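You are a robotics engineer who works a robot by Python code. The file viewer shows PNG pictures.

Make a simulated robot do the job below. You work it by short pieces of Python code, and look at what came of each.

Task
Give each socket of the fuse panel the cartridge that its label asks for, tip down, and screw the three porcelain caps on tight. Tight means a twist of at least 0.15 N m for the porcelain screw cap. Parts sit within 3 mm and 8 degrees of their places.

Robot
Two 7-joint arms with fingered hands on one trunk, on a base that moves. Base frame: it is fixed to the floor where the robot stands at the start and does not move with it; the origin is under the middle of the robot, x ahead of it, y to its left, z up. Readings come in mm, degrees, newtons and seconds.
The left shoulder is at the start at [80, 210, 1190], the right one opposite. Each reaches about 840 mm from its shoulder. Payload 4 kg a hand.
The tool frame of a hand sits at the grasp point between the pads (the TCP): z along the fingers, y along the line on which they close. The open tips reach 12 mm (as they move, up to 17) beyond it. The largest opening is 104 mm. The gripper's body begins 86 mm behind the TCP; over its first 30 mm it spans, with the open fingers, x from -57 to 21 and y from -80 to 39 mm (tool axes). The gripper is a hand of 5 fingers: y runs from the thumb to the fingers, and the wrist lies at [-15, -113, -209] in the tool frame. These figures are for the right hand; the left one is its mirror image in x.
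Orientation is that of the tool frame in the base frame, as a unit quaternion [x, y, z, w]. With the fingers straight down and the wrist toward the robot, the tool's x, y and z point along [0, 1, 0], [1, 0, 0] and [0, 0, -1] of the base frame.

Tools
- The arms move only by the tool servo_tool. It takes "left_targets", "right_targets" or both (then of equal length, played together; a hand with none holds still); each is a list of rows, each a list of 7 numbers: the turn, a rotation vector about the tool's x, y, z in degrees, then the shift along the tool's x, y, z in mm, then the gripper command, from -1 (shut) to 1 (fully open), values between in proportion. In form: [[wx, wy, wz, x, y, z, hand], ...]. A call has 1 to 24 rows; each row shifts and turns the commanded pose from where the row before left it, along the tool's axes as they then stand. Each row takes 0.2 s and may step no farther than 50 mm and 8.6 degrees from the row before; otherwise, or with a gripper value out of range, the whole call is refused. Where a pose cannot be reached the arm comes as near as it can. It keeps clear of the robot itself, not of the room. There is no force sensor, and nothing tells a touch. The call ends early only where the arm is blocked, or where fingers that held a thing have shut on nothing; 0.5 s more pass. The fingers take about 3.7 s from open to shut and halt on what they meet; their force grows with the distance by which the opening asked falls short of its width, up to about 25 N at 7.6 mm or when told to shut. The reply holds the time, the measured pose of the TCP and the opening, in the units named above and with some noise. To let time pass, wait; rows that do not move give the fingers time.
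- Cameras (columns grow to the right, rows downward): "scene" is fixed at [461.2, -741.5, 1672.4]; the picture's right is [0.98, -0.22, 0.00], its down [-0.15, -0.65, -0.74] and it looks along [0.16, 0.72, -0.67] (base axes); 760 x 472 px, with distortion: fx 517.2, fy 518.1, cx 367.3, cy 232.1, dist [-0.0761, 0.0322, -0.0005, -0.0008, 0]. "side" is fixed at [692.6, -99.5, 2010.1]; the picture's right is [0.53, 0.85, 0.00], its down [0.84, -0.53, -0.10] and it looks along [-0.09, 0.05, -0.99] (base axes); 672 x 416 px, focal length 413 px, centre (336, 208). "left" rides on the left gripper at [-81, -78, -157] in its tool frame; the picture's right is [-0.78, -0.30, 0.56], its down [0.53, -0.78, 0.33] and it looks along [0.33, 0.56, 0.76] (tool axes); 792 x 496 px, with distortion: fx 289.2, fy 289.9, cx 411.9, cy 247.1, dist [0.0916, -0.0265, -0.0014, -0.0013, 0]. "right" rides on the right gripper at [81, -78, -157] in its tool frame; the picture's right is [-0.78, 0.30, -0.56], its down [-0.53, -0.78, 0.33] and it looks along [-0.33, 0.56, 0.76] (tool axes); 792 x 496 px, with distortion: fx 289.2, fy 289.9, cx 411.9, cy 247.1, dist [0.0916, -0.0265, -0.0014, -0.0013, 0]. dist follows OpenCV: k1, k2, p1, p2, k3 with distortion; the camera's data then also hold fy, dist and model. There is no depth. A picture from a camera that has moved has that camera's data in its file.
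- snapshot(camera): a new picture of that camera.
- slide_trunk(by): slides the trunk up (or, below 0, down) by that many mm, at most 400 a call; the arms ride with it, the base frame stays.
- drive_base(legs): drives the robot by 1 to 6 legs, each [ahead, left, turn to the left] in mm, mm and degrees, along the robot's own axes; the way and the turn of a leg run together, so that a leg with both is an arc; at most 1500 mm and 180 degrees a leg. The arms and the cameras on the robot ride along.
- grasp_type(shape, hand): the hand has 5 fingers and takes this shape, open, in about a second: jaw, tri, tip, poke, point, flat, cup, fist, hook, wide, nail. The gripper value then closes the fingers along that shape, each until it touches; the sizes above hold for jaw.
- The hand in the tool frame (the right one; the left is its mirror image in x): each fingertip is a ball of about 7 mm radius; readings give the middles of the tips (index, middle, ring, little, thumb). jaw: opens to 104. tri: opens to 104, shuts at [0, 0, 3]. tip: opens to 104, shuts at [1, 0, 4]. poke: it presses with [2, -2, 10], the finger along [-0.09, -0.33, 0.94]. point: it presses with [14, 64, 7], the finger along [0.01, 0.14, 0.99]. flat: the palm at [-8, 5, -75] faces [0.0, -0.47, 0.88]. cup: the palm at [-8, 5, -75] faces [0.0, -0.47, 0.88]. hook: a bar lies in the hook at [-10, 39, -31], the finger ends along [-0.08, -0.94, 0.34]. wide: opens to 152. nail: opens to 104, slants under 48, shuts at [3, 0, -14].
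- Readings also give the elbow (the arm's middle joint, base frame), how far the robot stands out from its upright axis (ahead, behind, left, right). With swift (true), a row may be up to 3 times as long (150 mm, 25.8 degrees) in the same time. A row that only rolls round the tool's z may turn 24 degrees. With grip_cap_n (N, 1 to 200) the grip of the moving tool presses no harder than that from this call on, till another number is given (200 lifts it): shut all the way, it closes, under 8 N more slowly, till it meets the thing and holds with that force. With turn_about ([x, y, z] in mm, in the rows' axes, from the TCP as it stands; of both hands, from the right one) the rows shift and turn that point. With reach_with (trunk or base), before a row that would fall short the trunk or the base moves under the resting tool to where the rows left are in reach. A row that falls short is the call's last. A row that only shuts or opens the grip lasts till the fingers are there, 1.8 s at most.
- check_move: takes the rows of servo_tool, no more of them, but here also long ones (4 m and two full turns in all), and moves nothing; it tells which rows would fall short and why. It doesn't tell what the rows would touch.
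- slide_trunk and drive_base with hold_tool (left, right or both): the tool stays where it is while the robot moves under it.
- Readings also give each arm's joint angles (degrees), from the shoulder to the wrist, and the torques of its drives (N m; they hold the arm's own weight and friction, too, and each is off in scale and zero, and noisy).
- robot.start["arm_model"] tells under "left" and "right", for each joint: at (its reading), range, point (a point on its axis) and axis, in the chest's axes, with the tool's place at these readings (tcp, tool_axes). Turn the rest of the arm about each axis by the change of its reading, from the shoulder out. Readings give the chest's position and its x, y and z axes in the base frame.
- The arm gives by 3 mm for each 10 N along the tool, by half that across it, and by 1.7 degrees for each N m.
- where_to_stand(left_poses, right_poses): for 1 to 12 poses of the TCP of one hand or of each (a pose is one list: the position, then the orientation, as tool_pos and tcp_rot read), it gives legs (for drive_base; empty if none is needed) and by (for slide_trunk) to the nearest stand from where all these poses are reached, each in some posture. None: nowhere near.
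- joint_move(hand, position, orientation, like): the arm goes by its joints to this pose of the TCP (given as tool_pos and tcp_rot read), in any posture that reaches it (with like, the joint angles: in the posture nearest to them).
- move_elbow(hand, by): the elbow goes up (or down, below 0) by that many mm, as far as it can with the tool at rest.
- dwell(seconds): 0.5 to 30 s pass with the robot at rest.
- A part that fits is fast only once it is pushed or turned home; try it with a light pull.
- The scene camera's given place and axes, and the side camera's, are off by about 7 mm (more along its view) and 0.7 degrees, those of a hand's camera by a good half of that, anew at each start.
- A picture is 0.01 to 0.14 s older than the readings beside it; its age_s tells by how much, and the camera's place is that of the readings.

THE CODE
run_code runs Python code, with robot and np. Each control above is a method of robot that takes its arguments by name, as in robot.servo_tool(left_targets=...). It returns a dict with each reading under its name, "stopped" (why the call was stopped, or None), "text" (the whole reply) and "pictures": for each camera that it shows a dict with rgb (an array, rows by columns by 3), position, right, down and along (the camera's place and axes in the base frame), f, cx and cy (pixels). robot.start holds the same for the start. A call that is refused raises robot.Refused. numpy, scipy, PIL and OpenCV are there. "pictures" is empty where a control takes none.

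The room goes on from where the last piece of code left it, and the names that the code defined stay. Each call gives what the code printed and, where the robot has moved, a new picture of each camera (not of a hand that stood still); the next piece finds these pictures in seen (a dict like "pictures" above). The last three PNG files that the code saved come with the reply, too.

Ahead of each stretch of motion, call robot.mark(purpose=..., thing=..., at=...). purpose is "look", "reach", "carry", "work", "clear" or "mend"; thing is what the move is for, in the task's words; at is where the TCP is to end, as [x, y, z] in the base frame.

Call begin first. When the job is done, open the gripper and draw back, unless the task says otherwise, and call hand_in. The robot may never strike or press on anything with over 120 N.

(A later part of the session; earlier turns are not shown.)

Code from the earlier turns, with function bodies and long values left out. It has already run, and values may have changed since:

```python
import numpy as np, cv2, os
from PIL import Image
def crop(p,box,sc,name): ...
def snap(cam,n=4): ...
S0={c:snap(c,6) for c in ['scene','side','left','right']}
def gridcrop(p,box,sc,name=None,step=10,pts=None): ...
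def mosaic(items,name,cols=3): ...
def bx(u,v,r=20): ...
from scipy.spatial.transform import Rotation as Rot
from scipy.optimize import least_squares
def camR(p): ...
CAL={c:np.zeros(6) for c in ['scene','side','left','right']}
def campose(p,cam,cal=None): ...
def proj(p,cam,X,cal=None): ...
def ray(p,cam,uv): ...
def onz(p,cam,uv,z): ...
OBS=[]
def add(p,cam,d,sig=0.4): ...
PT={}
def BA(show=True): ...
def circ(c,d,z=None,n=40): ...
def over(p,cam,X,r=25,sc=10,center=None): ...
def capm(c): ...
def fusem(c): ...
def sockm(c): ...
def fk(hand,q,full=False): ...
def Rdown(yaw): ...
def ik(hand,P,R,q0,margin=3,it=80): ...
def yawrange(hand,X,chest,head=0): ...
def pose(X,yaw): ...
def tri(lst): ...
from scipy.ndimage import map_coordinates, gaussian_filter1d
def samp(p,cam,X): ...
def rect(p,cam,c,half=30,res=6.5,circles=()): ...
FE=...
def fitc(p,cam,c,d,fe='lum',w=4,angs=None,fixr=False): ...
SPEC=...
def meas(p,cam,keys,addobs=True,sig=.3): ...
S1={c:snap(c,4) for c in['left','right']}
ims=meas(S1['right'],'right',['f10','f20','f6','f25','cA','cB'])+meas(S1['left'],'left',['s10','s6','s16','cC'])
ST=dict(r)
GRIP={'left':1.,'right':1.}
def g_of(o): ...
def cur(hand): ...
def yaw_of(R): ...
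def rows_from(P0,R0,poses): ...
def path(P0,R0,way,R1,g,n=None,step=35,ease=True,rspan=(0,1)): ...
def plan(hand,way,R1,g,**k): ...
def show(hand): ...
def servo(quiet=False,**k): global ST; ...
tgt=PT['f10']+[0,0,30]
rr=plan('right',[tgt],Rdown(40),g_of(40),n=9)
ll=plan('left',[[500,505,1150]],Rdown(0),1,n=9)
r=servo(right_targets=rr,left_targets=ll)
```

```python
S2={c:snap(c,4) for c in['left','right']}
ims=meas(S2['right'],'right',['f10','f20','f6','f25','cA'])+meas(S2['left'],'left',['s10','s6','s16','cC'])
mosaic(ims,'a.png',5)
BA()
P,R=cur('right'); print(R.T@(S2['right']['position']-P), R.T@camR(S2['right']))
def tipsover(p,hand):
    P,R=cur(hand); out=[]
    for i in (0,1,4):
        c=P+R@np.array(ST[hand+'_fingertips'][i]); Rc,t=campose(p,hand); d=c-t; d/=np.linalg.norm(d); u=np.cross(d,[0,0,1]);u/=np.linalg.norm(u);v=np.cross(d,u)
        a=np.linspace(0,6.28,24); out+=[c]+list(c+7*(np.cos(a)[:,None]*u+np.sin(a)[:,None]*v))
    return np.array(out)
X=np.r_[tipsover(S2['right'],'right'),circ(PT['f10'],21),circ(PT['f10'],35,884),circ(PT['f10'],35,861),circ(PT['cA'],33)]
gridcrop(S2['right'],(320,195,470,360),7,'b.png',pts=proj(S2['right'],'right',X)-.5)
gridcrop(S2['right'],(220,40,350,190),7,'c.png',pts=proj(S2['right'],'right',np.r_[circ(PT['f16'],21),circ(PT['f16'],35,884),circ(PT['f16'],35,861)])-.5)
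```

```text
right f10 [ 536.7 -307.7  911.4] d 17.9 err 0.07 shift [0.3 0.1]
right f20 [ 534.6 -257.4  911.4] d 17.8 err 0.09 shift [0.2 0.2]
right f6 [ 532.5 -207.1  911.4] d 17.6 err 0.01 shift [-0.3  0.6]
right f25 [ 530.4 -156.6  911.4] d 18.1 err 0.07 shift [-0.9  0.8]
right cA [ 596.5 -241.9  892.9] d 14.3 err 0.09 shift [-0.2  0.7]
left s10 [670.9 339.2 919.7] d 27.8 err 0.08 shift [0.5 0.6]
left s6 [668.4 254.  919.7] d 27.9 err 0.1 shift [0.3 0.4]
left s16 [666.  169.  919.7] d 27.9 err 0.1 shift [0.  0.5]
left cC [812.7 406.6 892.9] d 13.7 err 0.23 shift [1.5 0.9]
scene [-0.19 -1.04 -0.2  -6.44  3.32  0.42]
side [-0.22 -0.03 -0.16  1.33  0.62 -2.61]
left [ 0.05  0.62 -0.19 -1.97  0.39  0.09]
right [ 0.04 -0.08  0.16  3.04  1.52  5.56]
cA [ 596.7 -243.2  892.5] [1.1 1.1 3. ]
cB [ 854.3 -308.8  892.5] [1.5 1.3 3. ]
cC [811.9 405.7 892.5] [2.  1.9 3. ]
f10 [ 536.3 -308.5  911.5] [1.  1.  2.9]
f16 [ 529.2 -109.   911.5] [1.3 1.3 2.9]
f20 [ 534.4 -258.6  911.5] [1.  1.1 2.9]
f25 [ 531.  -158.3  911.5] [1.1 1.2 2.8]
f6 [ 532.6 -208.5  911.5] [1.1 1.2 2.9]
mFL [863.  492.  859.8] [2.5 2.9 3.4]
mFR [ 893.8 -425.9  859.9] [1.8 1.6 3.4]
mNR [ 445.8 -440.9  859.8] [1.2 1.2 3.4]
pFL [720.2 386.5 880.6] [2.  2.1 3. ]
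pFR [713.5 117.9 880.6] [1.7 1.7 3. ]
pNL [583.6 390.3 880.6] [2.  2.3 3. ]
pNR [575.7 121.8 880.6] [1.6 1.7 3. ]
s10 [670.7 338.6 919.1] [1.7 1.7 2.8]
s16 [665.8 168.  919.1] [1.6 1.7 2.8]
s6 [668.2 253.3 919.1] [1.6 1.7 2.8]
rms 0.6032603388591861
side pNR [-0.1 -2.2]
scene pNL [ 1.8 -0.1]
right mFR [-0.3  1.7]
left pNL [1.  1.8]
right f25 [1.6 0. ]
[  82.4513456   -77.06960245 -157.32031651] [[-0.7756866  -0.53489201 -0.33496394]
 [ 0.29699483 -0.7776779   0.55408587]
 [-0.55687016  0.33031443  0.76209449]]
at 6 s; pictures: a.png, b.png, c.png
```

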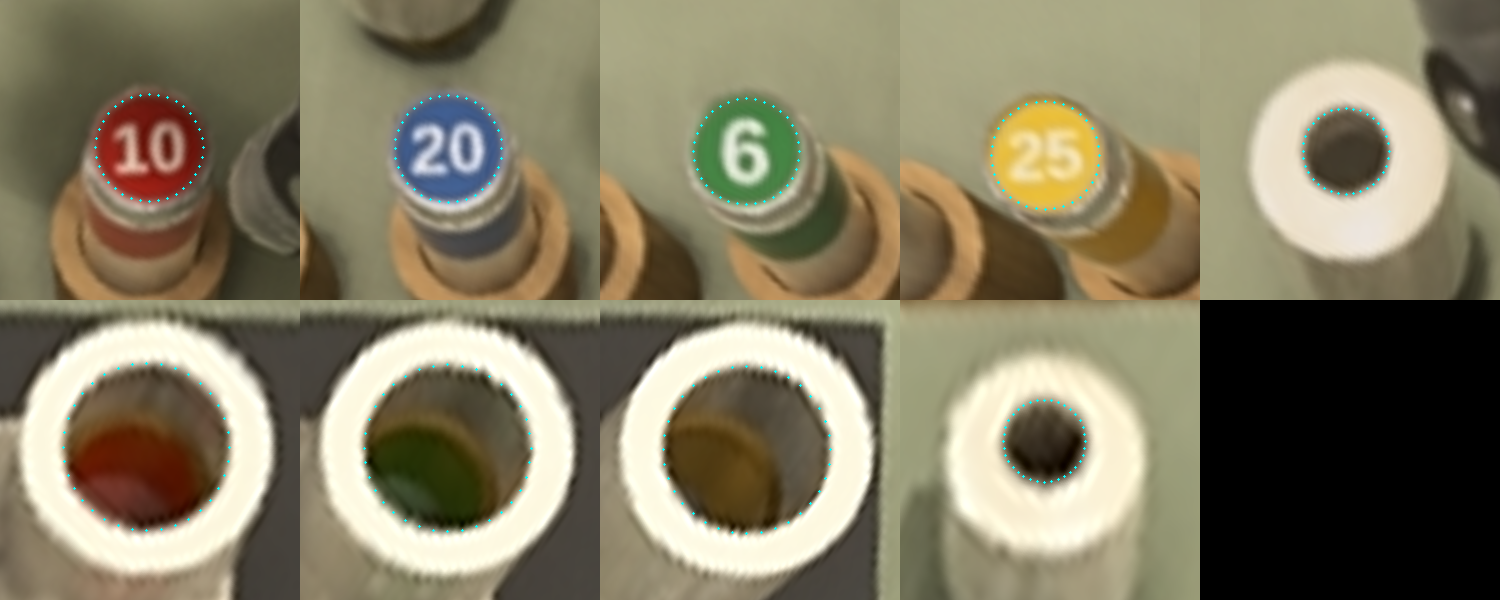

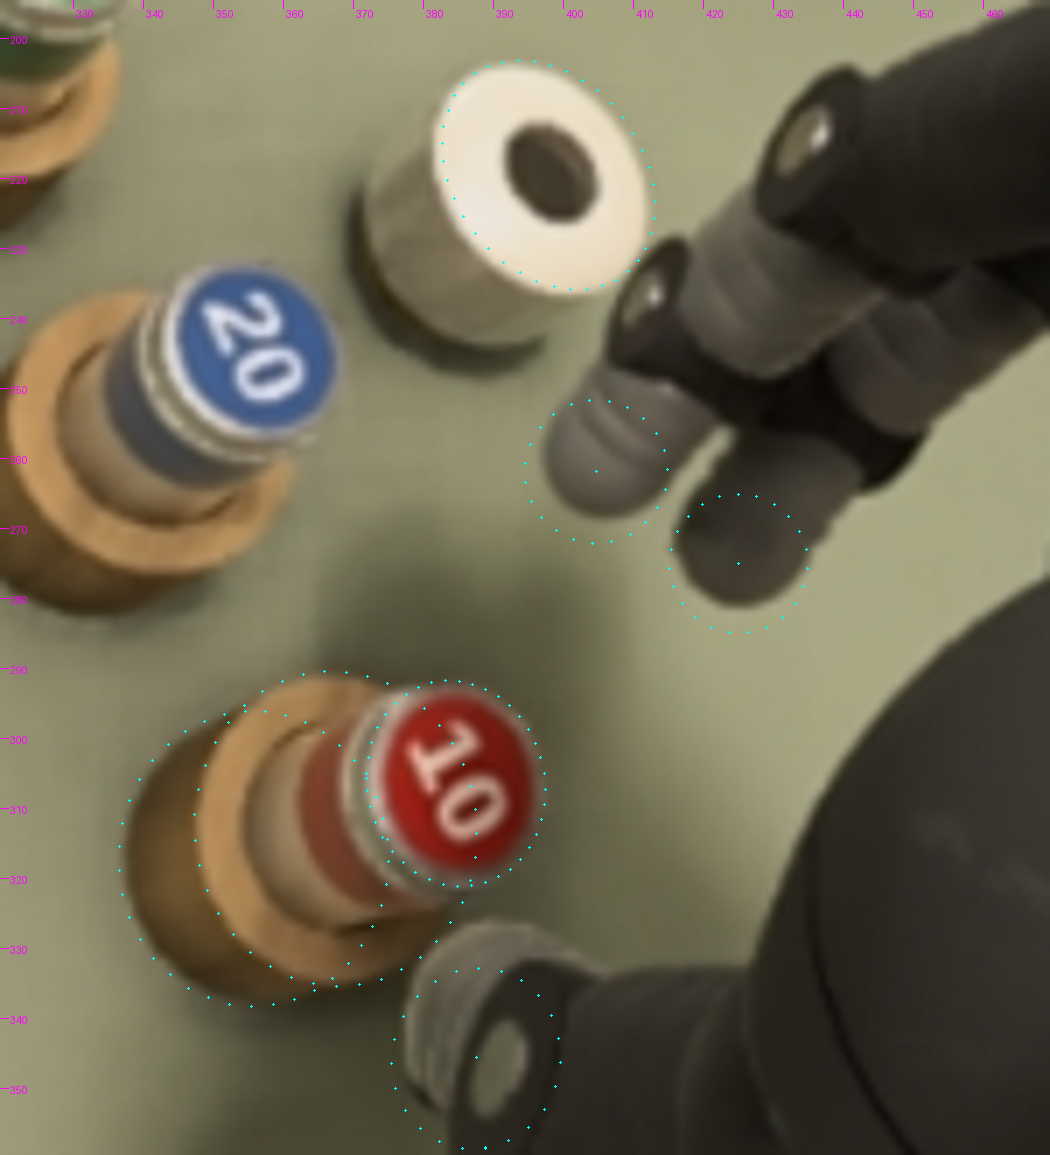

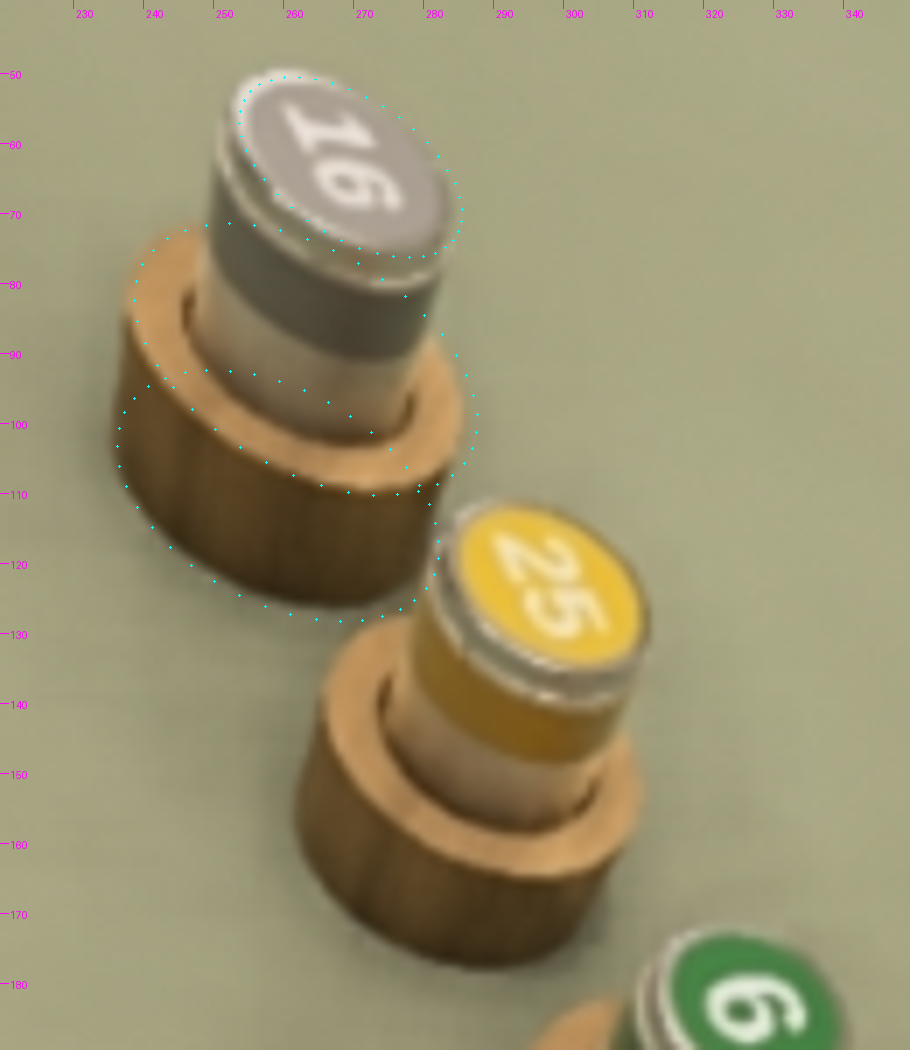

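```python
TOBS=[]
def addtool(p,hand,Xt,uv,sig=1.0): TOBS.append((p,hand,np.array(Xt,float),np.array(uv,float),sig))
CT={}
for h in('left','right'):
    P0=np.array(robot.start[h+'_tool_pos']);R0=Rot.from_quat(robot.start[h+'_tcp_rot']).as_matrix();p=robot.start['pictures'][h]
    CT[h]=(R0.T@(p['position']-P0),R0.T@camR(p)); print(h,CT[h][0].round(2),CT[h][1].round(4))
def toolpose(p,hand):
    R=camR(p)@CT[hand][1].T; return np.array(p['position'])-R@CT[hand][0],R
print(toolpose(S2['right'],'right')[0],toolpose(seen['right'],'right')[0],toolpose(S1['right'],'right')[0],toolpose(S0['right'],'right')[0])
print(toolpose(S2['left'],'left')[0],toolpose(S1['left'],'left')[0],toolpose(S0['left'],'left')[0])
f=ST['right_fingertips']
addtool(S2['right'],'right',f[0],(406.6,260.0)); addtool(S2['right'],'right',f[1],(425.9,272.3))
add(S2['right'],'right',dict(f16=(220+341/7,40+163/7)),.4)
GROUPS=[['f16','f25','f6','f20','f10'],['s10','s6','s16'],['cA','cB','cC'],['pNR','pNL','pFL','pFR'],['mFR','mFL','mNR']]
def BA(show=True,only=None):
    names=sorted({o[2] for o in OBS}); cams=list(CAL); ix={n:i for i,n in enumerate(names)}
    pics={}
    for o in OBS: pics.setdefault(id(o[0]),[]).append(o)
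    pics=[(v[0][0],v[0][1],np.array([ix[o[2]] for o in v]),np.array([o[3] for o in v]),np.array([o[4] for o in v])[:,None]) for v in pics.values()]
    n0=24+3*len(names)
    x0=np.r_[np.concatenate([CAL[c] for c in cams]),np.concatenate([PT.get(n,np.array([600.,0,950])) for n in names]),np.zeros(6*len(pics))]
    TW=[]
    for p,h,Xt,uv,sg in TOBS:
        P,R=toolpose(p,h); TW.append(P+R@Xt)
    def res(x):
        cal={c:x[6*i:6*i+6] for i,c in enumerate(cams)}; pt=x[24:n0].reshape(-1,3); r=[]
        for j,(p,c,ii,uv,sg) in enumerate(pics):
            e=x[n0+6*j:n0+6*j+6]*(1 if c in('left','right') else 0)
            r.append(((proj(p,c,pt[ii],{c:cal[c]+e})-uv)/sg).ravel())
        for (p,h,Xt,uv,sg),W in zip(TOBS,TW): r.append((proj(p,h,W,cal)[0]-uv)/sg)
        for c in cams: r.append(cal[c]/(np.array([.55,.55,.55,5,5,9])*(1 if c in('scene','side') else .6)))
        for grp in GROUPS:
            z=np.array([pt[ix[k]][2] for k in grp]); r.append((z-z.mean())/.15)
        r.append((x[n0:].reshape(-1,6)/np.array([.07,.07,.07,.35,.35,.35])).ravel())
        return np.concatenate(r)
    so=least_squares(res,x0,loss='soft_l1',f_scale=1.5,x_scale='jac',max_nfev=25); x=so.x
    CAL.update({c:x[6*i:6*i+6] for i,c in enumerate(cams)}); PT.update({n:x[24+3*i:27+3*i].copy() for i,n in enumerate(names)})
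    sd=np.sqrt(np.diag(np.linalg.inv(so.jac.T@so.jac)))
    if show:
        for i,c in enumerate(cams): print(c,CAL[c].round(2),sd[6*i:6*i+6].round(2))
        for i,n in enumerate(names):
            if n[0] in (only or 'fsc'): print(n,PT[n].round(1),sd[24+3*i:27+3*i].round(1))
        print('rms',np.sqrt((so.fun[:2*len(OBS)]**2).mean()).round(2),'tool res',so.fun[2*len(OBS):2*len(OBS)+2*len(TOBS)].round(1))
BA()
```

```text
left [ -81.32  -79.32 -157.07] [[-0.7745  0.5354  0.3369]
 [-0.296  -0.7774  0.555 ]
 [ 0.559   0.3301  0.7606]]
right [  81.22  -78.37 -157.6 ] [[-0.7776 -0.5324 -0.3346]
 [ 0.295  -0.7787  0.5537]
 [-0.5553  0.3318  0.7626]]
[ 533.70213806 -308.17403814  942.95858046] [ 533.70213806 -308.17403814  942.95858046] [ 489.63848665 -361.00674099 1180.5236801 ] [ 378.  -431.4 1181.3]
[ 497.8610668   505.3256065  1152.73985694] [ 557.36837627  376.6947096  1150.62463816] [ 446.2  308.1 1151.5]
scene [-0.14 -1.06 -0.11 -6.65  4.61  0.87] [0.13 0.2  0.19 3.72 2.59 2.61]
side [-0.16  0.03 -0.12 -0.66  1.03 -2.14] [0.21 0.2  0.17 3.86 4.09 2.95]
left [-0.06  0.5  -0.37 -0.56  0.39 -1.53] [0.22 0.21 0.17 2.12 2.18 2.7 ]
right [-0.16  0.03  0.28  1.6   1.1   5.33] [0.17 0.17 0.17 0.81 0.88 2.35]
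cA [ 595.7 -243.6  892.4] [1.6 0.7 2.2]
cB [ 852.5 -309.6  892.4] [2.2 1.2 2.2]
cC [811.1 405.9 892.4] [2.8 2.3 2.2]
f10 [ 535.1 -308.5  911.7] [1.5 0.7 2. ]
f16 [ 528.  -109.2  911.7] [1.7 1.  2. ]
f20 [ 533.4 -258.6  911.7] [1.5 0.7 2. ]
f25 [ 530.3 -158.7  911.7] [1.6 0.8 2. ]
f6 [ 531.8 -208.7  911.7] [1.5 0.7 2. ]
s10 [669.8 338.2 919.4] [2.3 2.  2.2]
s16 [665.5 167.6 919.4] [2.1 1.7 2.2]
s6 [667.6 252.9 919.4] [2.2 1.8 2.2]
rms 0.46 tool res [-0.7 -0.4  0.3  0.3]
at 6 s; pictures: none, as the robot has not moved
```

```python
Mx=np.diag([-1,1,1.])
Rr=CT['right'][1]+Mx@CT['left'][1]@Mx+np.array([[-0.7756866,-0.53489201,-0.33496394],[0.29699483,-0.7776779,0.55408587],[-0.55687016,0.33031443,0.76209449]])
U,_,Vt=np.linalg.svd(Rr);Rr=U@Vt
CT={'right':(np.array([81.3,-78.1,-157.3]),Rr),'left':(np.array([-81.3,-78.1,-157.3]),Mx@Rr@Mx)}
BA(only='f')
def relplan(hand,p,way,R1,g,**k):
    P0,R0=toolpose(p,hand); R0=Rot.from_matrix([R0,cur(hand)[1]]).mean().as_matrix()
    return rows_from(P0,R0,path(P0,R0,way,R1,g,**k))
c,_,_=fitc(S2['right'],'right',PT['f10'],18,'red'); print(c)
tgt=c-Rdown(40)@np.array([0,1.1,-4.5]); print(tgt)
robot.mark(purpose='reach',thing='10 A cartridge',at=list(map(float,tgt)))
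servo(right_targets=relplan('right',S2['right'],[tgt],Rdown(40),GRIP['right'],n=3))
S3=snap('right',3)
P,R=toolpose(S3,'right'); c,dd,e=fitc(S3,'right',PT['f10'],18,'red'); off=R.T@(c-P); print(P,c,dd,e,'in tool',off)
gridcrop(S3,(330,220,480,360),7,'a.png')
if np.hypot(off[0],off[1]-1.1)<2:
    servo(right_targets=[[0,0,0,0,0,0,-1]],grip_cap_n=10)
    S4=snap('right',3); P,R=toolpose(S4,'right'); c,dd,e=fitc(S4,'right',PT['f10'],18,'red'); print(P,c,dd,e,'in tool',R.T@(c-P))
    gridcrop(S4,(330,220,480,360),7,'b.png')
```

```text
scene [-0.14 -1.06 -0.1  -6.74  4.84  0.82] [0.13 0.2  0.19 3.73 2.6  2.62]
side [-0.16  0.03 -0.12 -0.72  1.02 -1.99] [0.21 0.2  0.17 3.86 4.09 2.94]
left [-0.07  0.51 -0.36 -0.44  0.41 -1.38] [0.22 0.21 0.17 2.11 2.18 2.7 ]
right [-0.16  0.05  0.28  1.41  1.33  5.49] [0.17 0.17 0.17 0.81 0.88 2.36]
f10 [ 535.  -308.6  911.4] [1.5 0.7 2. ]
f16 [ 528.  -109.3  911.4] [1.7 1.  2. ]
f20 [ 533.3 -258.7  911.4] [1.5 0.7 2. ]
f25 [ 530.3 -158.8  911.4] [1.6 0.8 2. ]
f6 [ 531.7 -208.8  911.4] [1.5 0.7 2. ]
rms 0.46 tool res [-0.7 -0.5  0.3  0.4]
[ 534.99246129 -308.54668384  911.38589872]
[ 534.1498124  -309.25375021  906.88589872]
right t 6.7 [ 535.6 -311.1  906.9] yaw 40.1 tilt [ 0.11 -0.3 ] open 39.8 stop None
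   tips [9.0, 26.6, 3.7] [-9.6, 27.1, 4.2] [0.6, -28.7, 2.7] 
   q [87.0, 50.2, -65.7, 95.5, 75.8, -86.0, -44.5] tau [-0.28, 9.59, 4.2, 4.21, 0.53, 0.69, 0.09] chest [113.4, 67.5, 1189.6]
[ 536.20795962 -309.27717354  905.97509058] [ 535.03113239 -307.98160152  911.38589872] 17.57927447075294 0.006818930215583392 in tool [ 1.74393653 -0.07809296 -5.41228794]
at 7 s; pictures: scene, right, side, a.png
```

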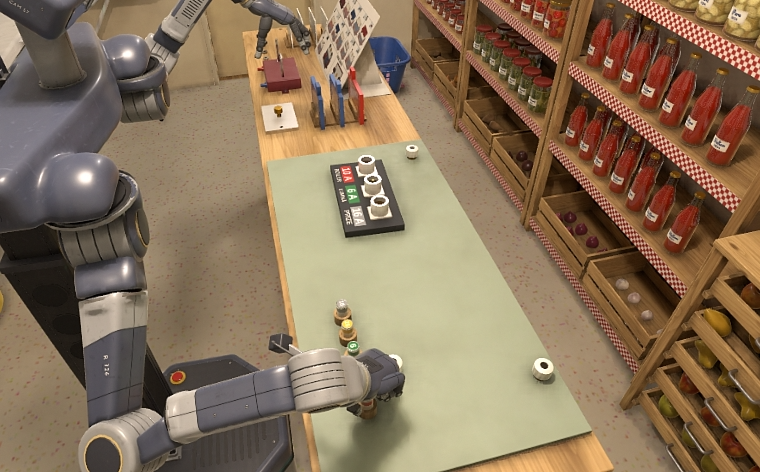

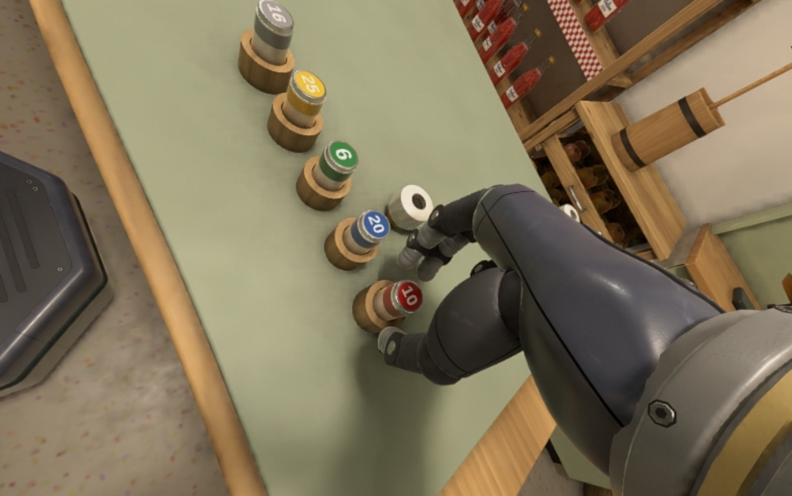

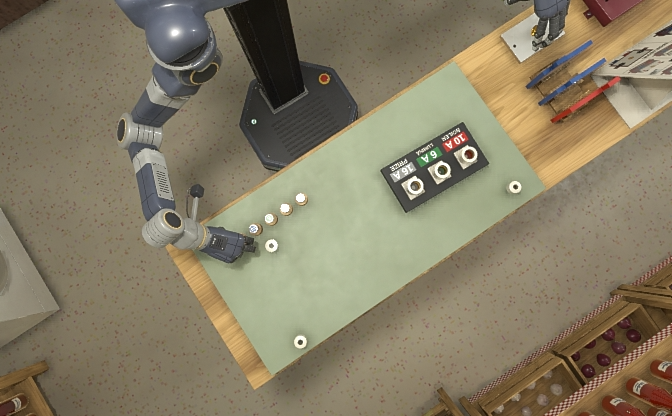

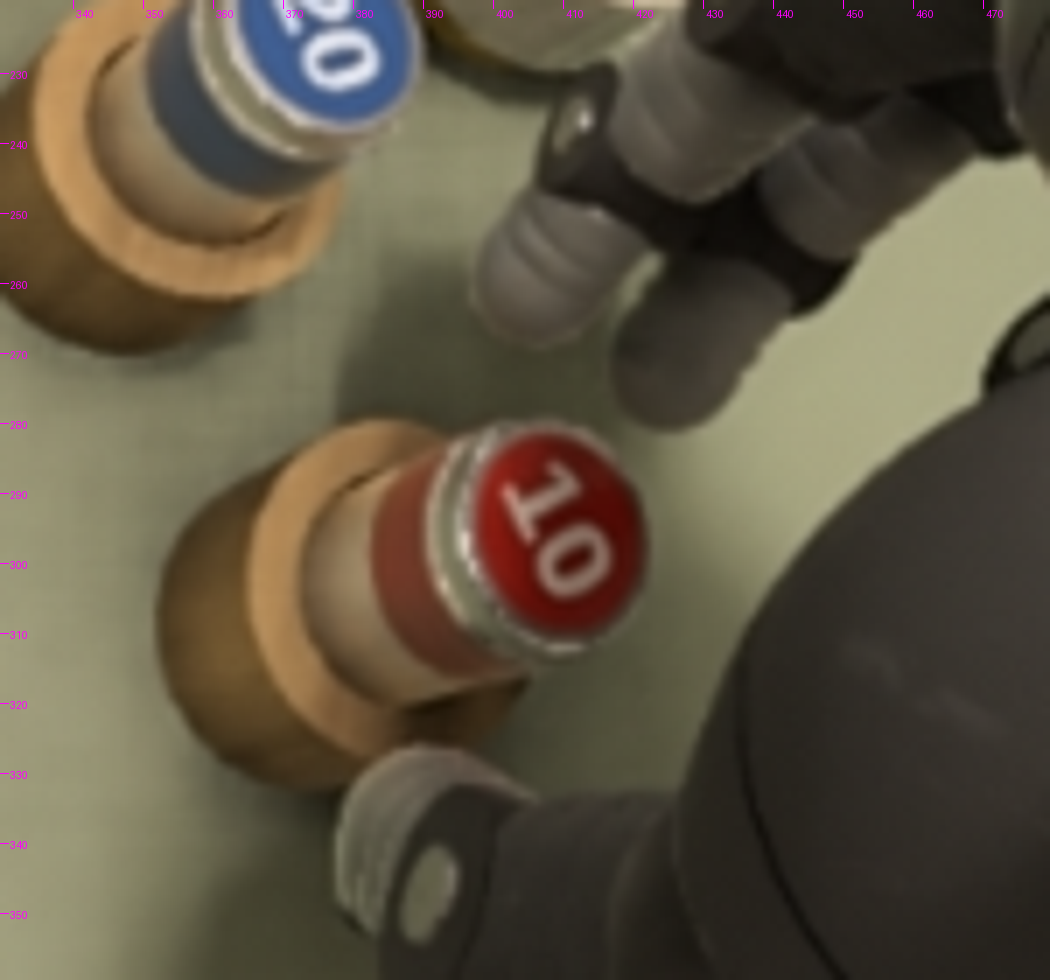

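```python
meas(S3,'right',['f10','f20','f6','f25','cA'])
CMD={'right':(np.array([536.6,-309.0,905.6]),Rdown(40.1)),'left':(np.array([499.5,505,1150.5]),Rdown(0))}
_servo=servo
def servo(**k):
    r=_servo(**k)
    for h in('left','right'):
        if h+'_targets' in k:
            P,R=CMD[h]
            for w in k[h+'_targets']:
                P=P+R@np.array(w[3:6]); R=R@Rot.from_rotvec(np.radians(w[:3])).as_matrix()
            CMD[h]=(P,R)
            if not k.get('quiet'): print('   cmd',P.round(1),'yaw %.1f'%yaw_of(R),'tilt',np.degrees(R[:2,2]).round(2))
    return r
servo(right_targets=[[0,0,0,1.7,-1.3,-0.8,g_of(33)],[0,0,0,0,0,0,-1]],grip_cap_n=10)
S4=snap('right',3); P,R=toolpose(S4,'right'); c,dd,e=fitc(S4,'right',PT['f10'],18,'red'); print(P,np.degrees(R[:2,2]),c,dd,e,'in tool',R.T@(c-P))
X=np.r_[tipsover(S4,'right'),circ(c,21),circ(PT['f10'],34,884),circ(PT['f10'],34,861)]
gridcrop(S4,(330,220,480,360),7,'b.png',pts=proj(S4,'right',X)-.5)
```

```text
right f10 [ 535.  -308.   911.4] d 17.6 err 0.01 shift [0.  0.6]
right f20 [ 533.8 -258.4  911.4] d 17.5 err 0.08 shift [0.5 0.2]
right f6 [ 532.5 -208.8  911.4] d 17.4 err 0.01 shift [0.8 0. ]
right f25 [ 531.3 -159.1  911.4] d 17.8 err 0.07 shift [ 1.  -0.3]
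right cA [ 596.  -243.7  892.2] d 14.2 err 0.08 shift [ 0.4 -0. ]
right t 8.8 [ 532.3 -308.2  907.1] yaw 40.1 tilt [ 0.11 -0.3 ] open 15.5 stop None
   tips [8.8, 13.5, 4.5] [-8.8, 14.2, 3.6] [-0.9, -16.6, 3.0] 
   q [87.5, 50.0, -65.7, 96.1, 75.8, -86.3, -44.4] tau [-0.31, 9.25, 4.47, 3.98, 0.54, 0.75, 0.07] chest [113.4, 67.6, 1189.6]
   cmd [ 534.5 -308.5  906.4] yaw 40.1 tilt [0. 0.]
[ 531.85688737 -308.45962043  907.71480132] [ 0.09583529 -0.12737327] [ 534.22866644 -309.06116579  911.38589872] 17.50526057909564 0.06020585833341937 in tool [-1.99641312  1.42847806 -3.66577876]
at 9 s; pictures: scene, right, side, b.png
```

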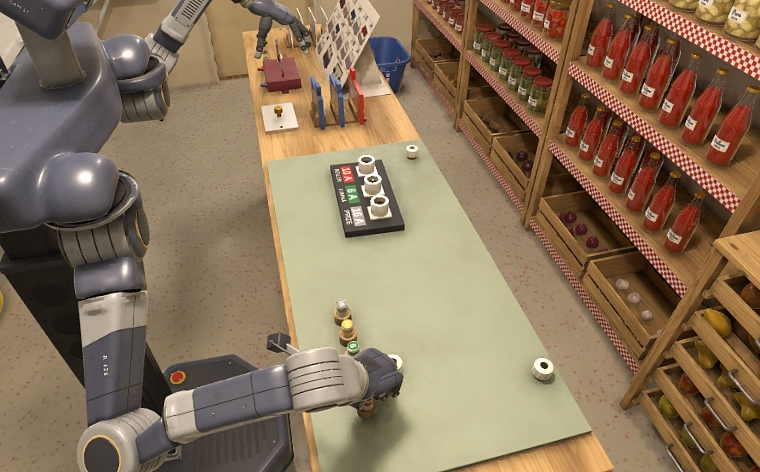

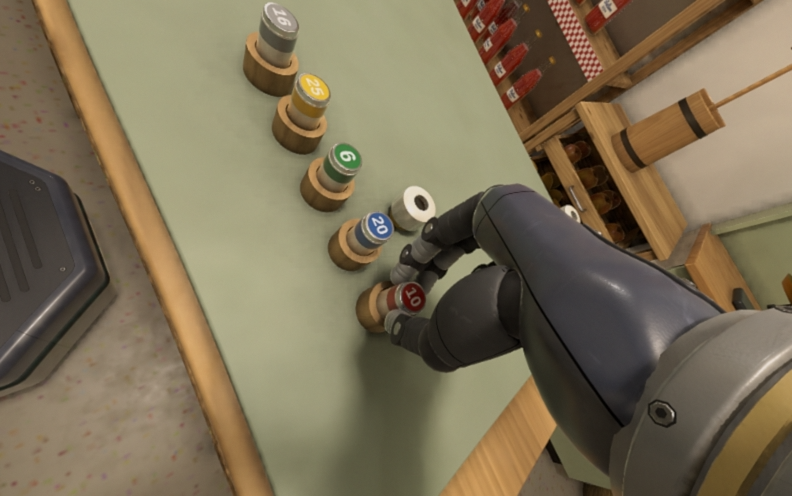

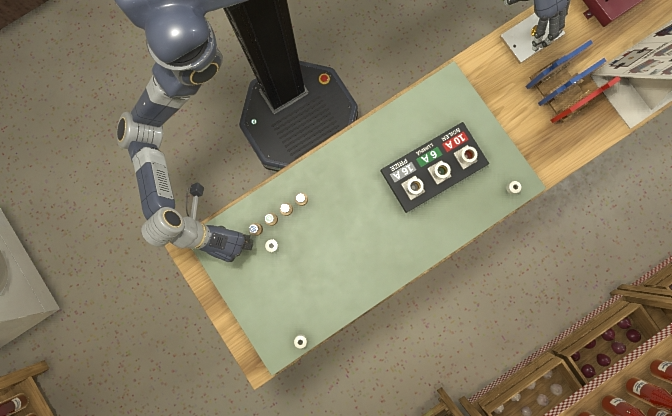

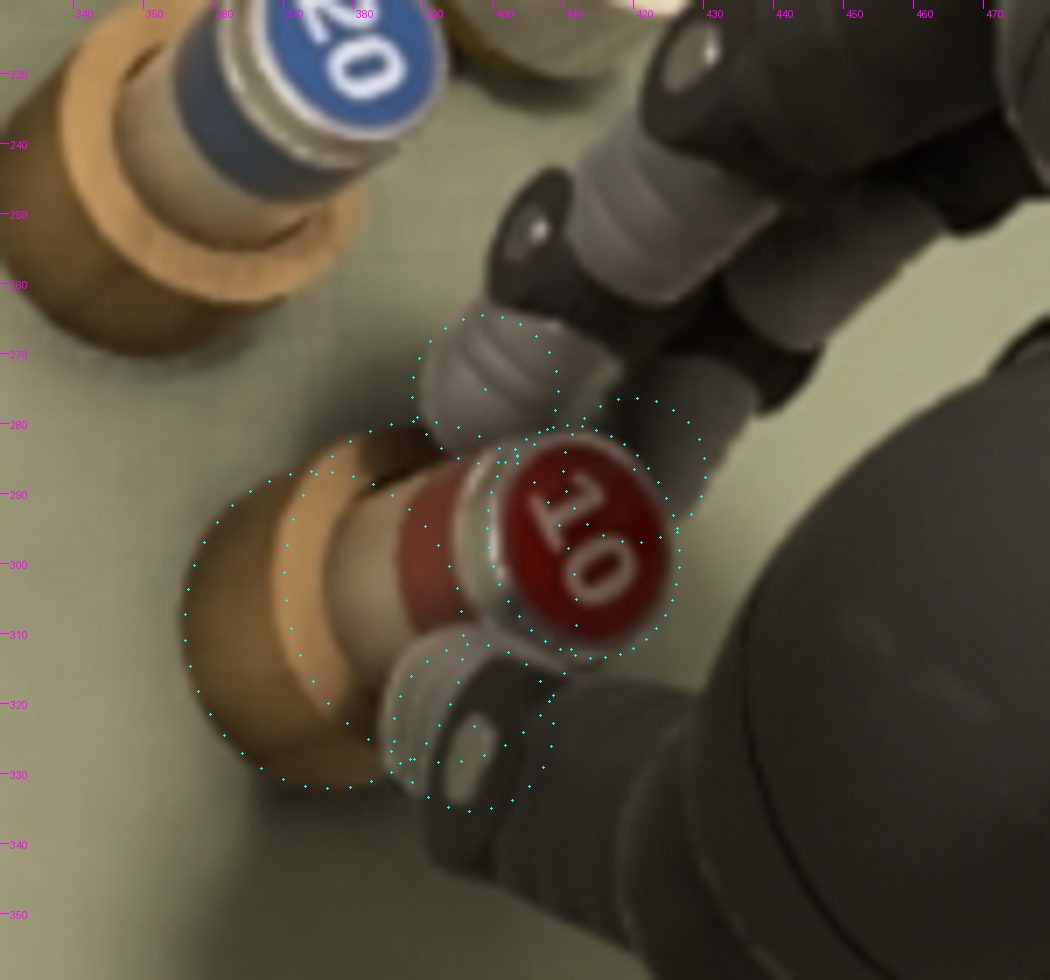

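```python
def cplan(hand,segs):
    P0,R0=CMD[hand]; P,R=P0,R0; poses=[]
    for way,R1,g,k in segs:
        poses+=path(P,R,way,R1,g,**k); P,R=poses[-1][:2]
    return rows_from(P0,R0,poses)
P,R=CMD['right']
rows=cplan('right',[([P+[0,0,8]],R,-1,dict(n=1)),([P+[0,0,22]],R,-1,dict(n=1)),([P+[0,0,44]],R,-1,dict(n=1)),([P+[0,2,70]],R,-1,dict(n=1)),([P+[5,25,88],[625,125,992]],Rdown(42),-1,dict(n=11,ease=False))])
print(robot.check_move(right_targets=rows)['text'])
robot.mark(purpose='carry',thing='10 A cartridge',at=[670,338,932])
servo(right_targets=rows)
S5=snap('right',3); S5s=snap('scene',4)
ims=meas(S5,'right',['s10','s6','s16'],addobs=False); mosaic(ims,'a.png')
gridcrop(S5,(330,220,480,360),7,'b.png')
over(S5s,'scene',circ(cur('right')[0]+[0,0,-45],6),40,10).save('c.png')
```

```text
every row is in reach
right fingertips at the last pose, as now bent (base frame): [[629.0, 140.0, 989.0], [642.0, 127.0, 989.0], [636.0, 101.0, 1054.0], [643.0, 92.0, 1060.0], [614.0, 114.0, 990.0]]
right t 12.4 [625.5 121.6 992.3] yaw 41.4 tilt [0. 0.] open 16.0 stop None
   tips [8.8, 13.5, 4.5] [-8.8, 14.2, 3.6] [0.4, -15.4, 3.0] 
   q [14.4, 71.7, -67.8, 89.7, 54.0, -77.3, 25.3] tau [-0.08, 11.99, 5.5, 2.66, -0.48, 1.0, 0.07] chest [113.8, 69.8, 1190.6]
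   cmd [625. 125. 992.] yaw 42.0 tilt [0. 0.]
right s10 [672.9 337.3 919.1] d 27.6 err 0.09 shift [ 3.  -0.9]
right s6 [670.  252.2 919.1] d 27.6 err 0.09 shift [ 2.4 -0.6]
right s16 [667.2 167.3 919.1] d 27.5 err 0.01 shift [ 1.8 -0.1]
at 12 s; pictures: scene, right, side, a.png, b.png, c.png
```

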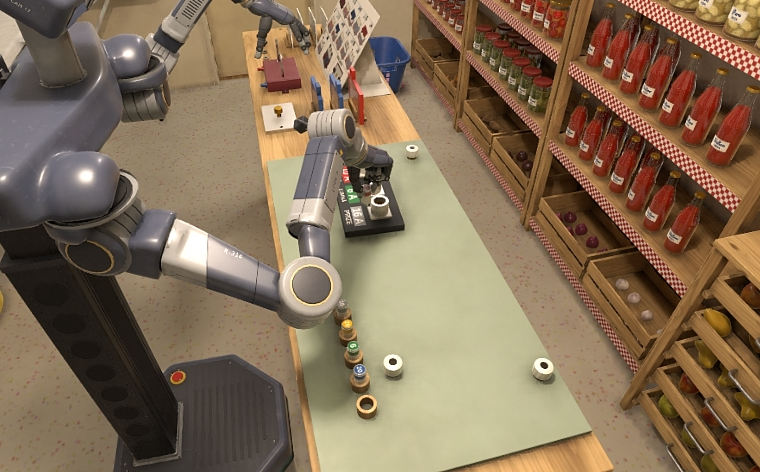

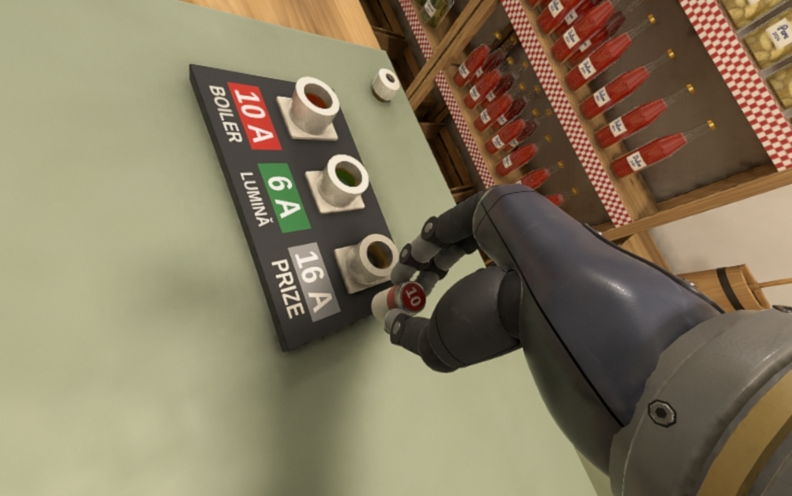

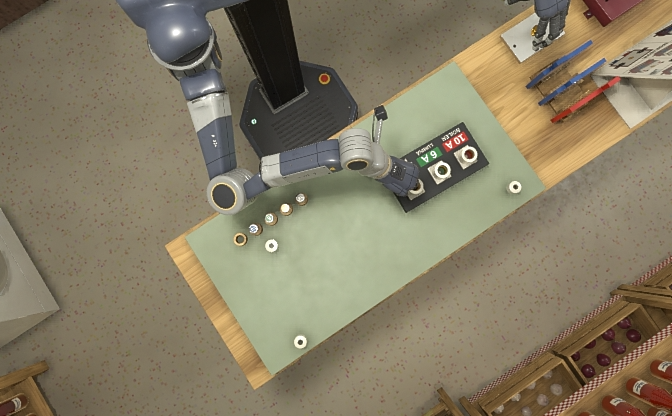

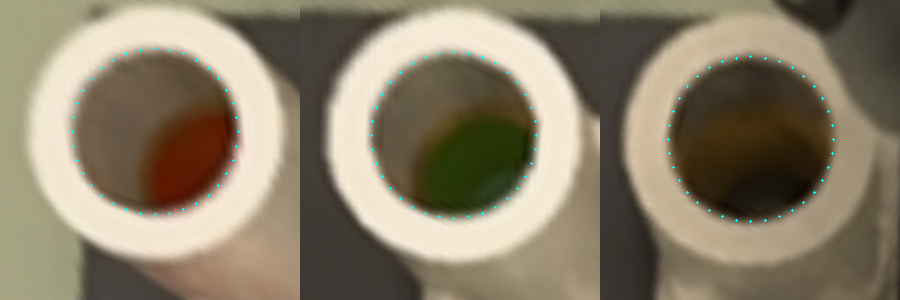

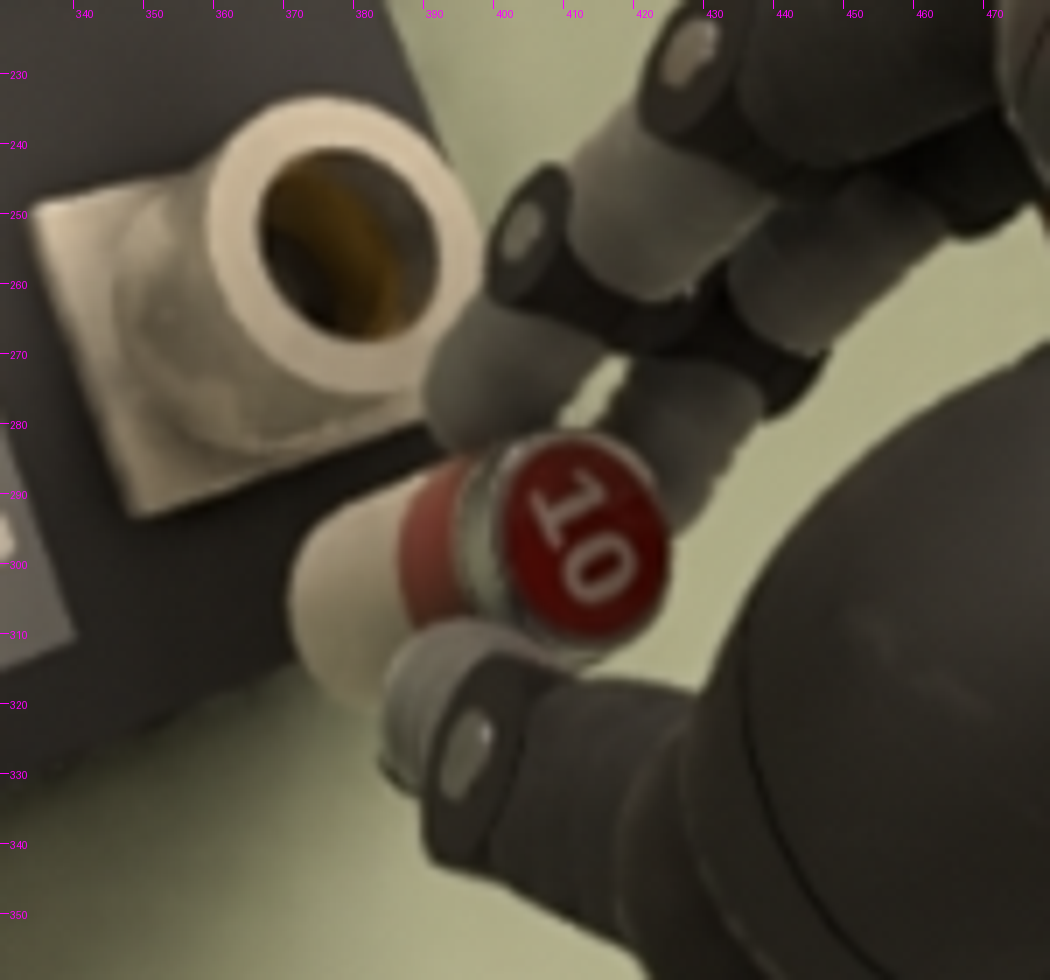

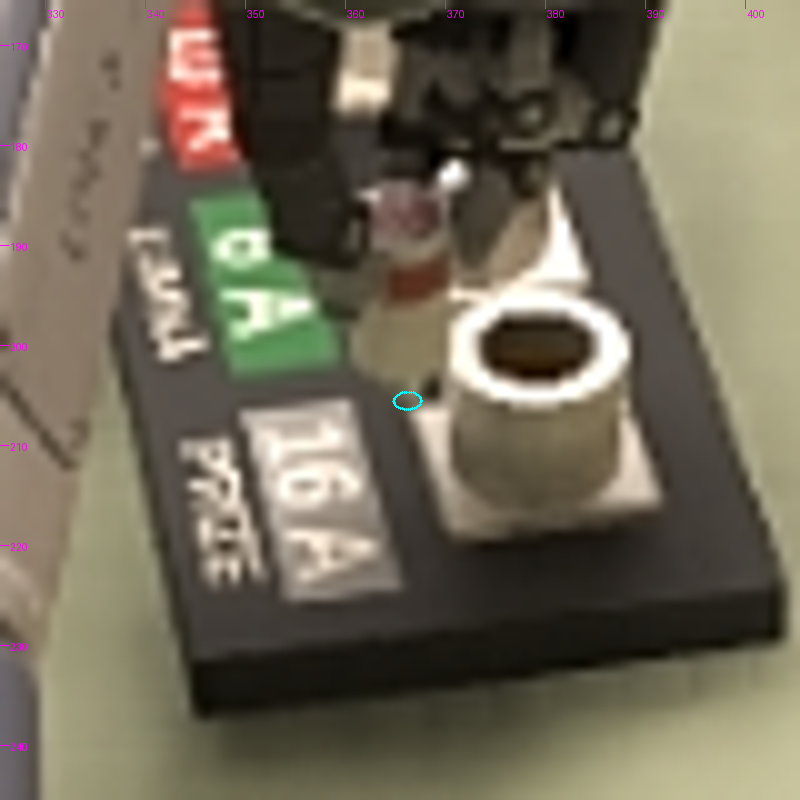

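```python
meas(S5,'right',['s10','s6','s16','cC']); meas(S4,'right',['f20','f6','f25','cA'])
import inspect
POSN=np.array([.1,.1,.1,.7,.7,.7])
def BA(show=True,only=None):
    names=sorted({o[2] for o in OBS}); cams=list(CAL); ix={n:i for i,n in enumerate(names)}
    pics={}
    for o in OBS: pics.setdefault(id(o[0]),[]).append(o)
    pics=[(v[0][0],v[0][1],np.array([ix[o[2]] for o in v]),np.array([o[3] for o in v]),np.array([o[4] for o in v])[:,None]) for v in pics.values()]
    n0=24+3*len(names)
    x0=np.r_[np.concatenate([CAL[c] for c in cams]),np.concatenate([PT.get(n,np.array([600.,0,950])) for n in names]),np.zeros(6*len(pics))]
    TW=[]
    for p,h,Xt,uv,sg in TOBS:
        P,R=toolpose(p,h); TW.append(P+R@Xt)
    def res(x):
        cal={c:x[6*i:6*i+6] for i,c in enumerate(cams)}; pt=x[24:n0].reshape(-1,3); r=[]
        for j,(p,c,ii,uv,sg) in enumerate(pics):
            e=x[n0+6*j:n0+6*j+6]*(1 if c in('left','right') else 0)
            r.append(((proj(p,c,pt[ii],{c:cal[c]+e})-uv)/sg).ravel())
        for (p,h,Xt,uv,sg),W in zip(TOBS,TW): r.append((proj(p,h,W,cal)[0]-uv)/sg)
        for c in cams: r.append(cal[c]/(np.array([.55,.55,.55,5,5,9])*(1 if c in('scene','side') else .6)))
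        for grp in GROUPS:
            z=np.array([pt[ix[k]][2] for k in grp]); r.append((z-z.mean())/.15)
        r.append((x[n0:].reshape(-1,6)/POSN).ravel())
        return np.concatenate(r)
    so=least_squares(res,x0,loss='soft_l1',f_scale=1.5,x_scale='jac',max_nfev=25); x=so.x
    CAL.update({c:x[6*i:6*i+6] for i,c in enumerate(cams)}); PT.update({n:x[24+3*i:27+3*i].copy() for i,n in enumerate(names)})
    sd=np.sqrt(np.diag(np.linalg.inv(so.jac.T@so.jac)))
    if show:
        for i,c in enumerate(cams): print(c,CAL[c].round(2),sd[6*i:6*i+6].round(2))
        for i,n in enumerate(names):
            if n[0] in (only or 'fsc'): print(n,PT[n].round(1),sd[24+3*i:27+3*i].round(1))
        print('rms',np.sqrt((so.fun[:2*len(OBS)]**2).mean()).round(2),'tool res',so.fun[2*len(OBS):2*len(OBS)+2*len(TOBS)].round(1))
    return x[n0:].reshape(-1,6)
addtool(S5,'right',[8.8,13.5,4.5],(330+488/7,220+390/7))
print(BA().round(2))
def tcirc(p,hand,c,d,ax=(0,0,1),n=40):
    P,R=toolpose(p,hand); ax=np.array(ax,float);ax/=np.linalg.norm(ax); u=np.cross([0,1,0],ax);u/=np.linalg.norm(u);v=np.cross(ax,u)
    a=np.linspace(0,2*np.pi,n,endpoint=False)
    return (np.array(c)+d/2*(np.cos(a)[:,None]*u+np.sin(a)[:,None]*v))@R.T+P
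P,R=toolpose(S5,'right'); print(P)
c,dd,e=fitc(S5,'right',P+R@[-1,1,-4.3],17.6,'red'); top=R.T@(c-P); print(top,dd)
for L in(34,36,38,40,42):
    cb,db,e=fitc(S5,'right',c-[0,0,L],21,'dark',angs=np.arange(95,215,5),fixr=True); print(L,(R.T@(cb-P)).round(1),db,e)
X=np.r_[tcirc(S5,'right',top,21),tcirc(S5,'right',top+[0,0,38],21)]
S5l=snap('left',4)
mosaic([over(S5,'right',X,35,8),over(S5s,'scene',X,20,14),over(S5l,'left',X,35,8)],'a.png')
Image.fromarray(S5l['rgb']).save('b.png')
```

```text
right s10 [672.9 337.3 919.1] d 27.6 err 0.09 shift [ 3.  -0.9]
right s6 [670.  252.2 919.1] d 27.6 err 0.09 shift [ 2.4 -0.6]
right s16 [667.2 167.3 919.1] d 27.5 err 0.01 shift [ 1.8 -0.1]
right cC [814.5 404.5 892.1] d 13.6 err 0.2 shift [ 3.4 -1.4]
right f20 [ 532.9 -258.5  911.4] d 17.6 err 0.05 shift [-0.4  0.2]
right f6 [ 531.5 -208.5  911.4] d 17.5 err 0.01 shift [-0.2  0.3]
right f25 [ 530.2 -158.5  911.4] d 18.0 err 0.03 shift [-0.1  0.3]
right cA [ 595.4 -243.7  892.2] d 14.3 err 0.09 shift [-0.2  0. ]
scene [ -0.15  -0.85  -0.03 -10.3    4.12   0.54] [0.12 0.18 0.17 3.68 2.52 2.35]
side [-0.18 -0.    0.08  0.09  0.73 -2.79] [0.21 0.19 0.12 3.78 4.07 2.38]
left [ 0.09  0.46 -0.22 -0.64 -0.28 -0.66] [0.2  0.2  0.16 1.89 1.84 2.38]
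right [-0.23  0.09  0.27  1.16  0.91  3.68] [0.15 0.16 0.14 0.69 0.75 2.36]
cA [ 595.1 -243.6  893. ] [1.6 0.6 2.1]
cB [ 851.9 -310.2  893. ] [2.  1.  2.1]
cC [813. 405. 893.] [2.2 1.6 2.1]
f10 [ 534.2 -308.3  912.1] [1.5 0.6 2. ]
f16 [ 527.8 -108.9  912.1] [1.6 0.8 2. ]
f20 [ 532.7 -258.4  912.1] [1.5 0.6 2. ]
f25 [ 529.9 -158.4  912.1] [1.5 0.7 2. ]
f6 [ 531.3 -208.4  912.1] [1.5 0.6 2. ]
s10 [671.4 337.8 919.8] [1.8 1.3 2.1]
s16 [666.2 167.5 919.8] [1.7 0.9 2.1]
s6 [668.8 252.6 919.8] [1.7 1.1 2.1]
rms 0.44 tool res [-0.5 -0.4  0.3  0.3  0.1  0.2]
[[ 0.   -0.    0.   -0.   -0.   -0.  ]
 [-0.    0.    0.    0.   -0.    0.  ]
 [ 0.   -0.04  0.02 -0.09 -0.18 -0.05]
 [ 0.01  0.04 -0.03  0.05 -0.03  0.02]
 [-0.02  0.06 -0.01  0.19  0.22 -0.03]
 [ 0.01 -0.03  0.02 -0.17  0.09 -0.19]
 [-0.04  0.05  0.27 -0.03 -0.23  0.61]
 [-0.01  0.03 -0.01  0.08 -0.07  0.16]
 [ 0.01 -0.03 -0.07 -0.06  0.23 -0.83]
 [ 0.04 -0.05 -0.06 -0.19 -0.03 -0.25]
 [-0.    0.02  0.    0.3  -0.05  0.62]]
[625.06207244 123.28672237 992.08880935]
[-1.52612823  1.06153937 -4.3004332 ] 17.750301562211973
34 [ 0.6 -0.2 29.7] 21.000089659584503 0.06282512404016316
36 [-0.1  0.6 31.7] 21.000102580992266 0.06086796533325478
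38 [-0.9  1.4 33.7] 21.000121514169134 0.07828968838971062
40 [-1.6  2.2 35.7] 21.000141439797545 0.08639708990229665
42 [-2.3  3.  37.7] 21.000161242860447 0.09838940923265908
at 12 s; pictures: a.png, b.png
```

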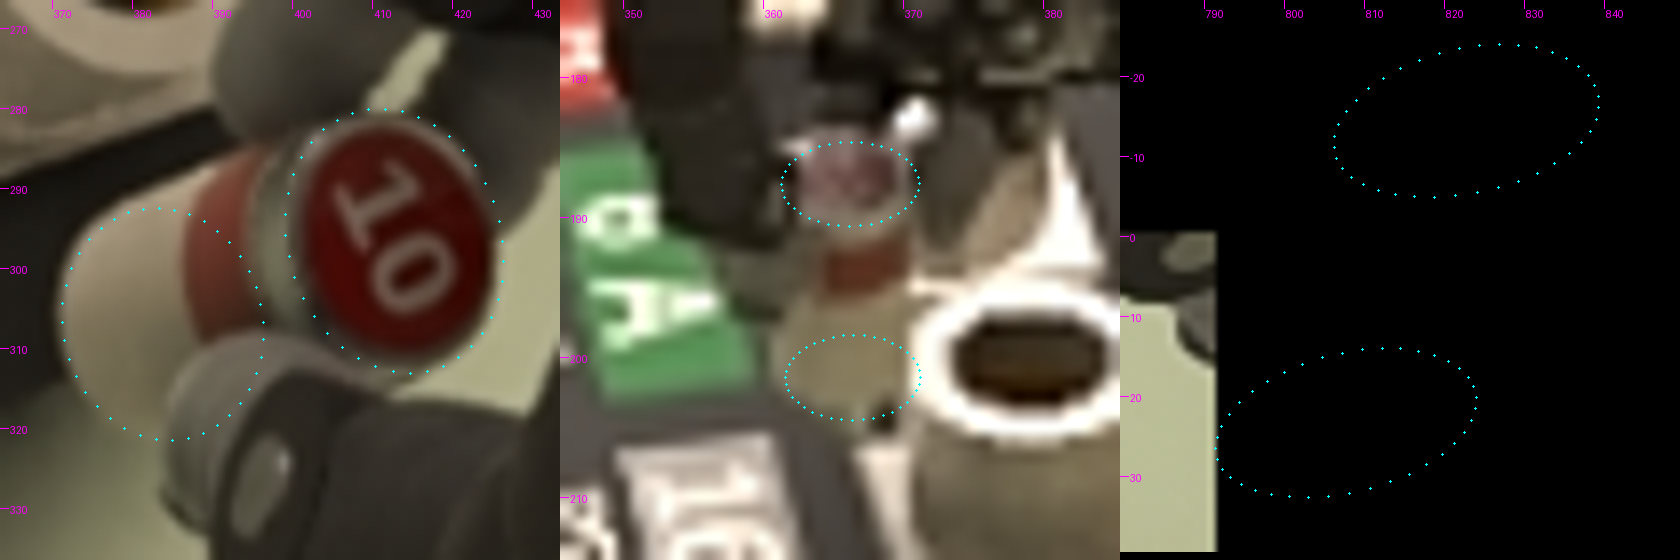

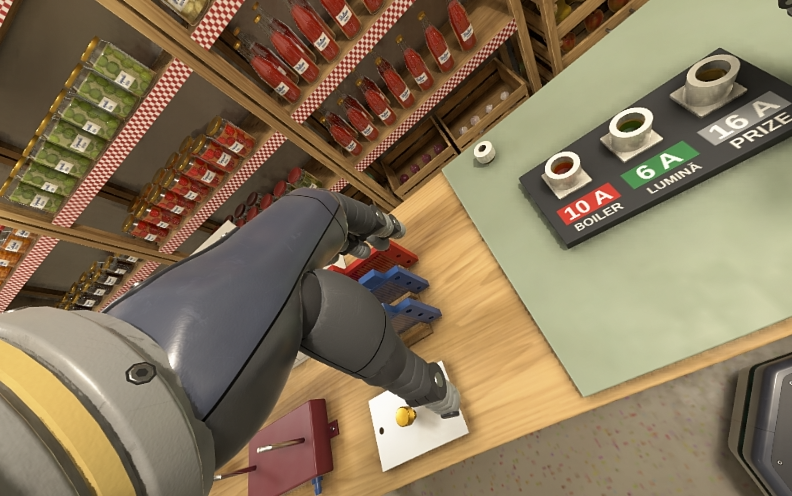

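```python
Rp=Rdown(45)
tgt=PT['s10']+[0,0,5]-Rp@np.array([-1,1.4,46])
rows=cplan('right',[([tgt+[-5,-25,10],tgt],Rp,-1,dict(n=8))])
print(robot.check_move(right_targets=rows)['text'])
servo(right_targets=rows)
S6=snap('right',3); S6l=snap('left',4)
print(toolpose(S6,'right')[0],toolpose(S6l,'left')[0])
X=np.r_[tcirc(S6,'right',top,21),tcirc(S6,'right',[-.9,1.4,33.7],21),tcirc(S6,'right',[-.8,1.5,45.7],8,n=16),circ(PT['s10'],27.6),circ(PT['s10'],42)]
mosaic([over(S6,'right',X,45,8),over(S6l,'left',X,45,8)],'a.png',2)
```

```text
every row is in reach
right fingertips at the last pose, as now bent (base frame): [[674.0, 352.0, 968.0], [688.0, 340.0, 968.0], [685.0, 316.0, 1038.0], [694.0, 307.0, 1043.0], [659.0, 326.0, 969.0]]
right t 14.6 [670.4 336.1 972.2] yaw 44.4 tilt [ 0.57 -0.12] open 16.1 stop None
   tips [8.8, 13.5, 4.5] [-8.8, 14.2, 3.6] [0.4, -15.4, 3.0] 
   q [-27.4, 81.6, -65.7, 35.8, 54.1, -61.0, 17.7] tau [0.22, 17.08, 3.17, 3.18, -0.27, 1.03, 0.06] chest [112.9, 70.6, 1189.9]
   cmd [669.7 337.5 970.8] yaw 45.0 tilt [0. 0.]
[670.27603986 338.25542886 972.05138311] [ 498.25425778  504.93312948 1152.03690781]
at 15 s; pictures: scene, right, side, a.png
```

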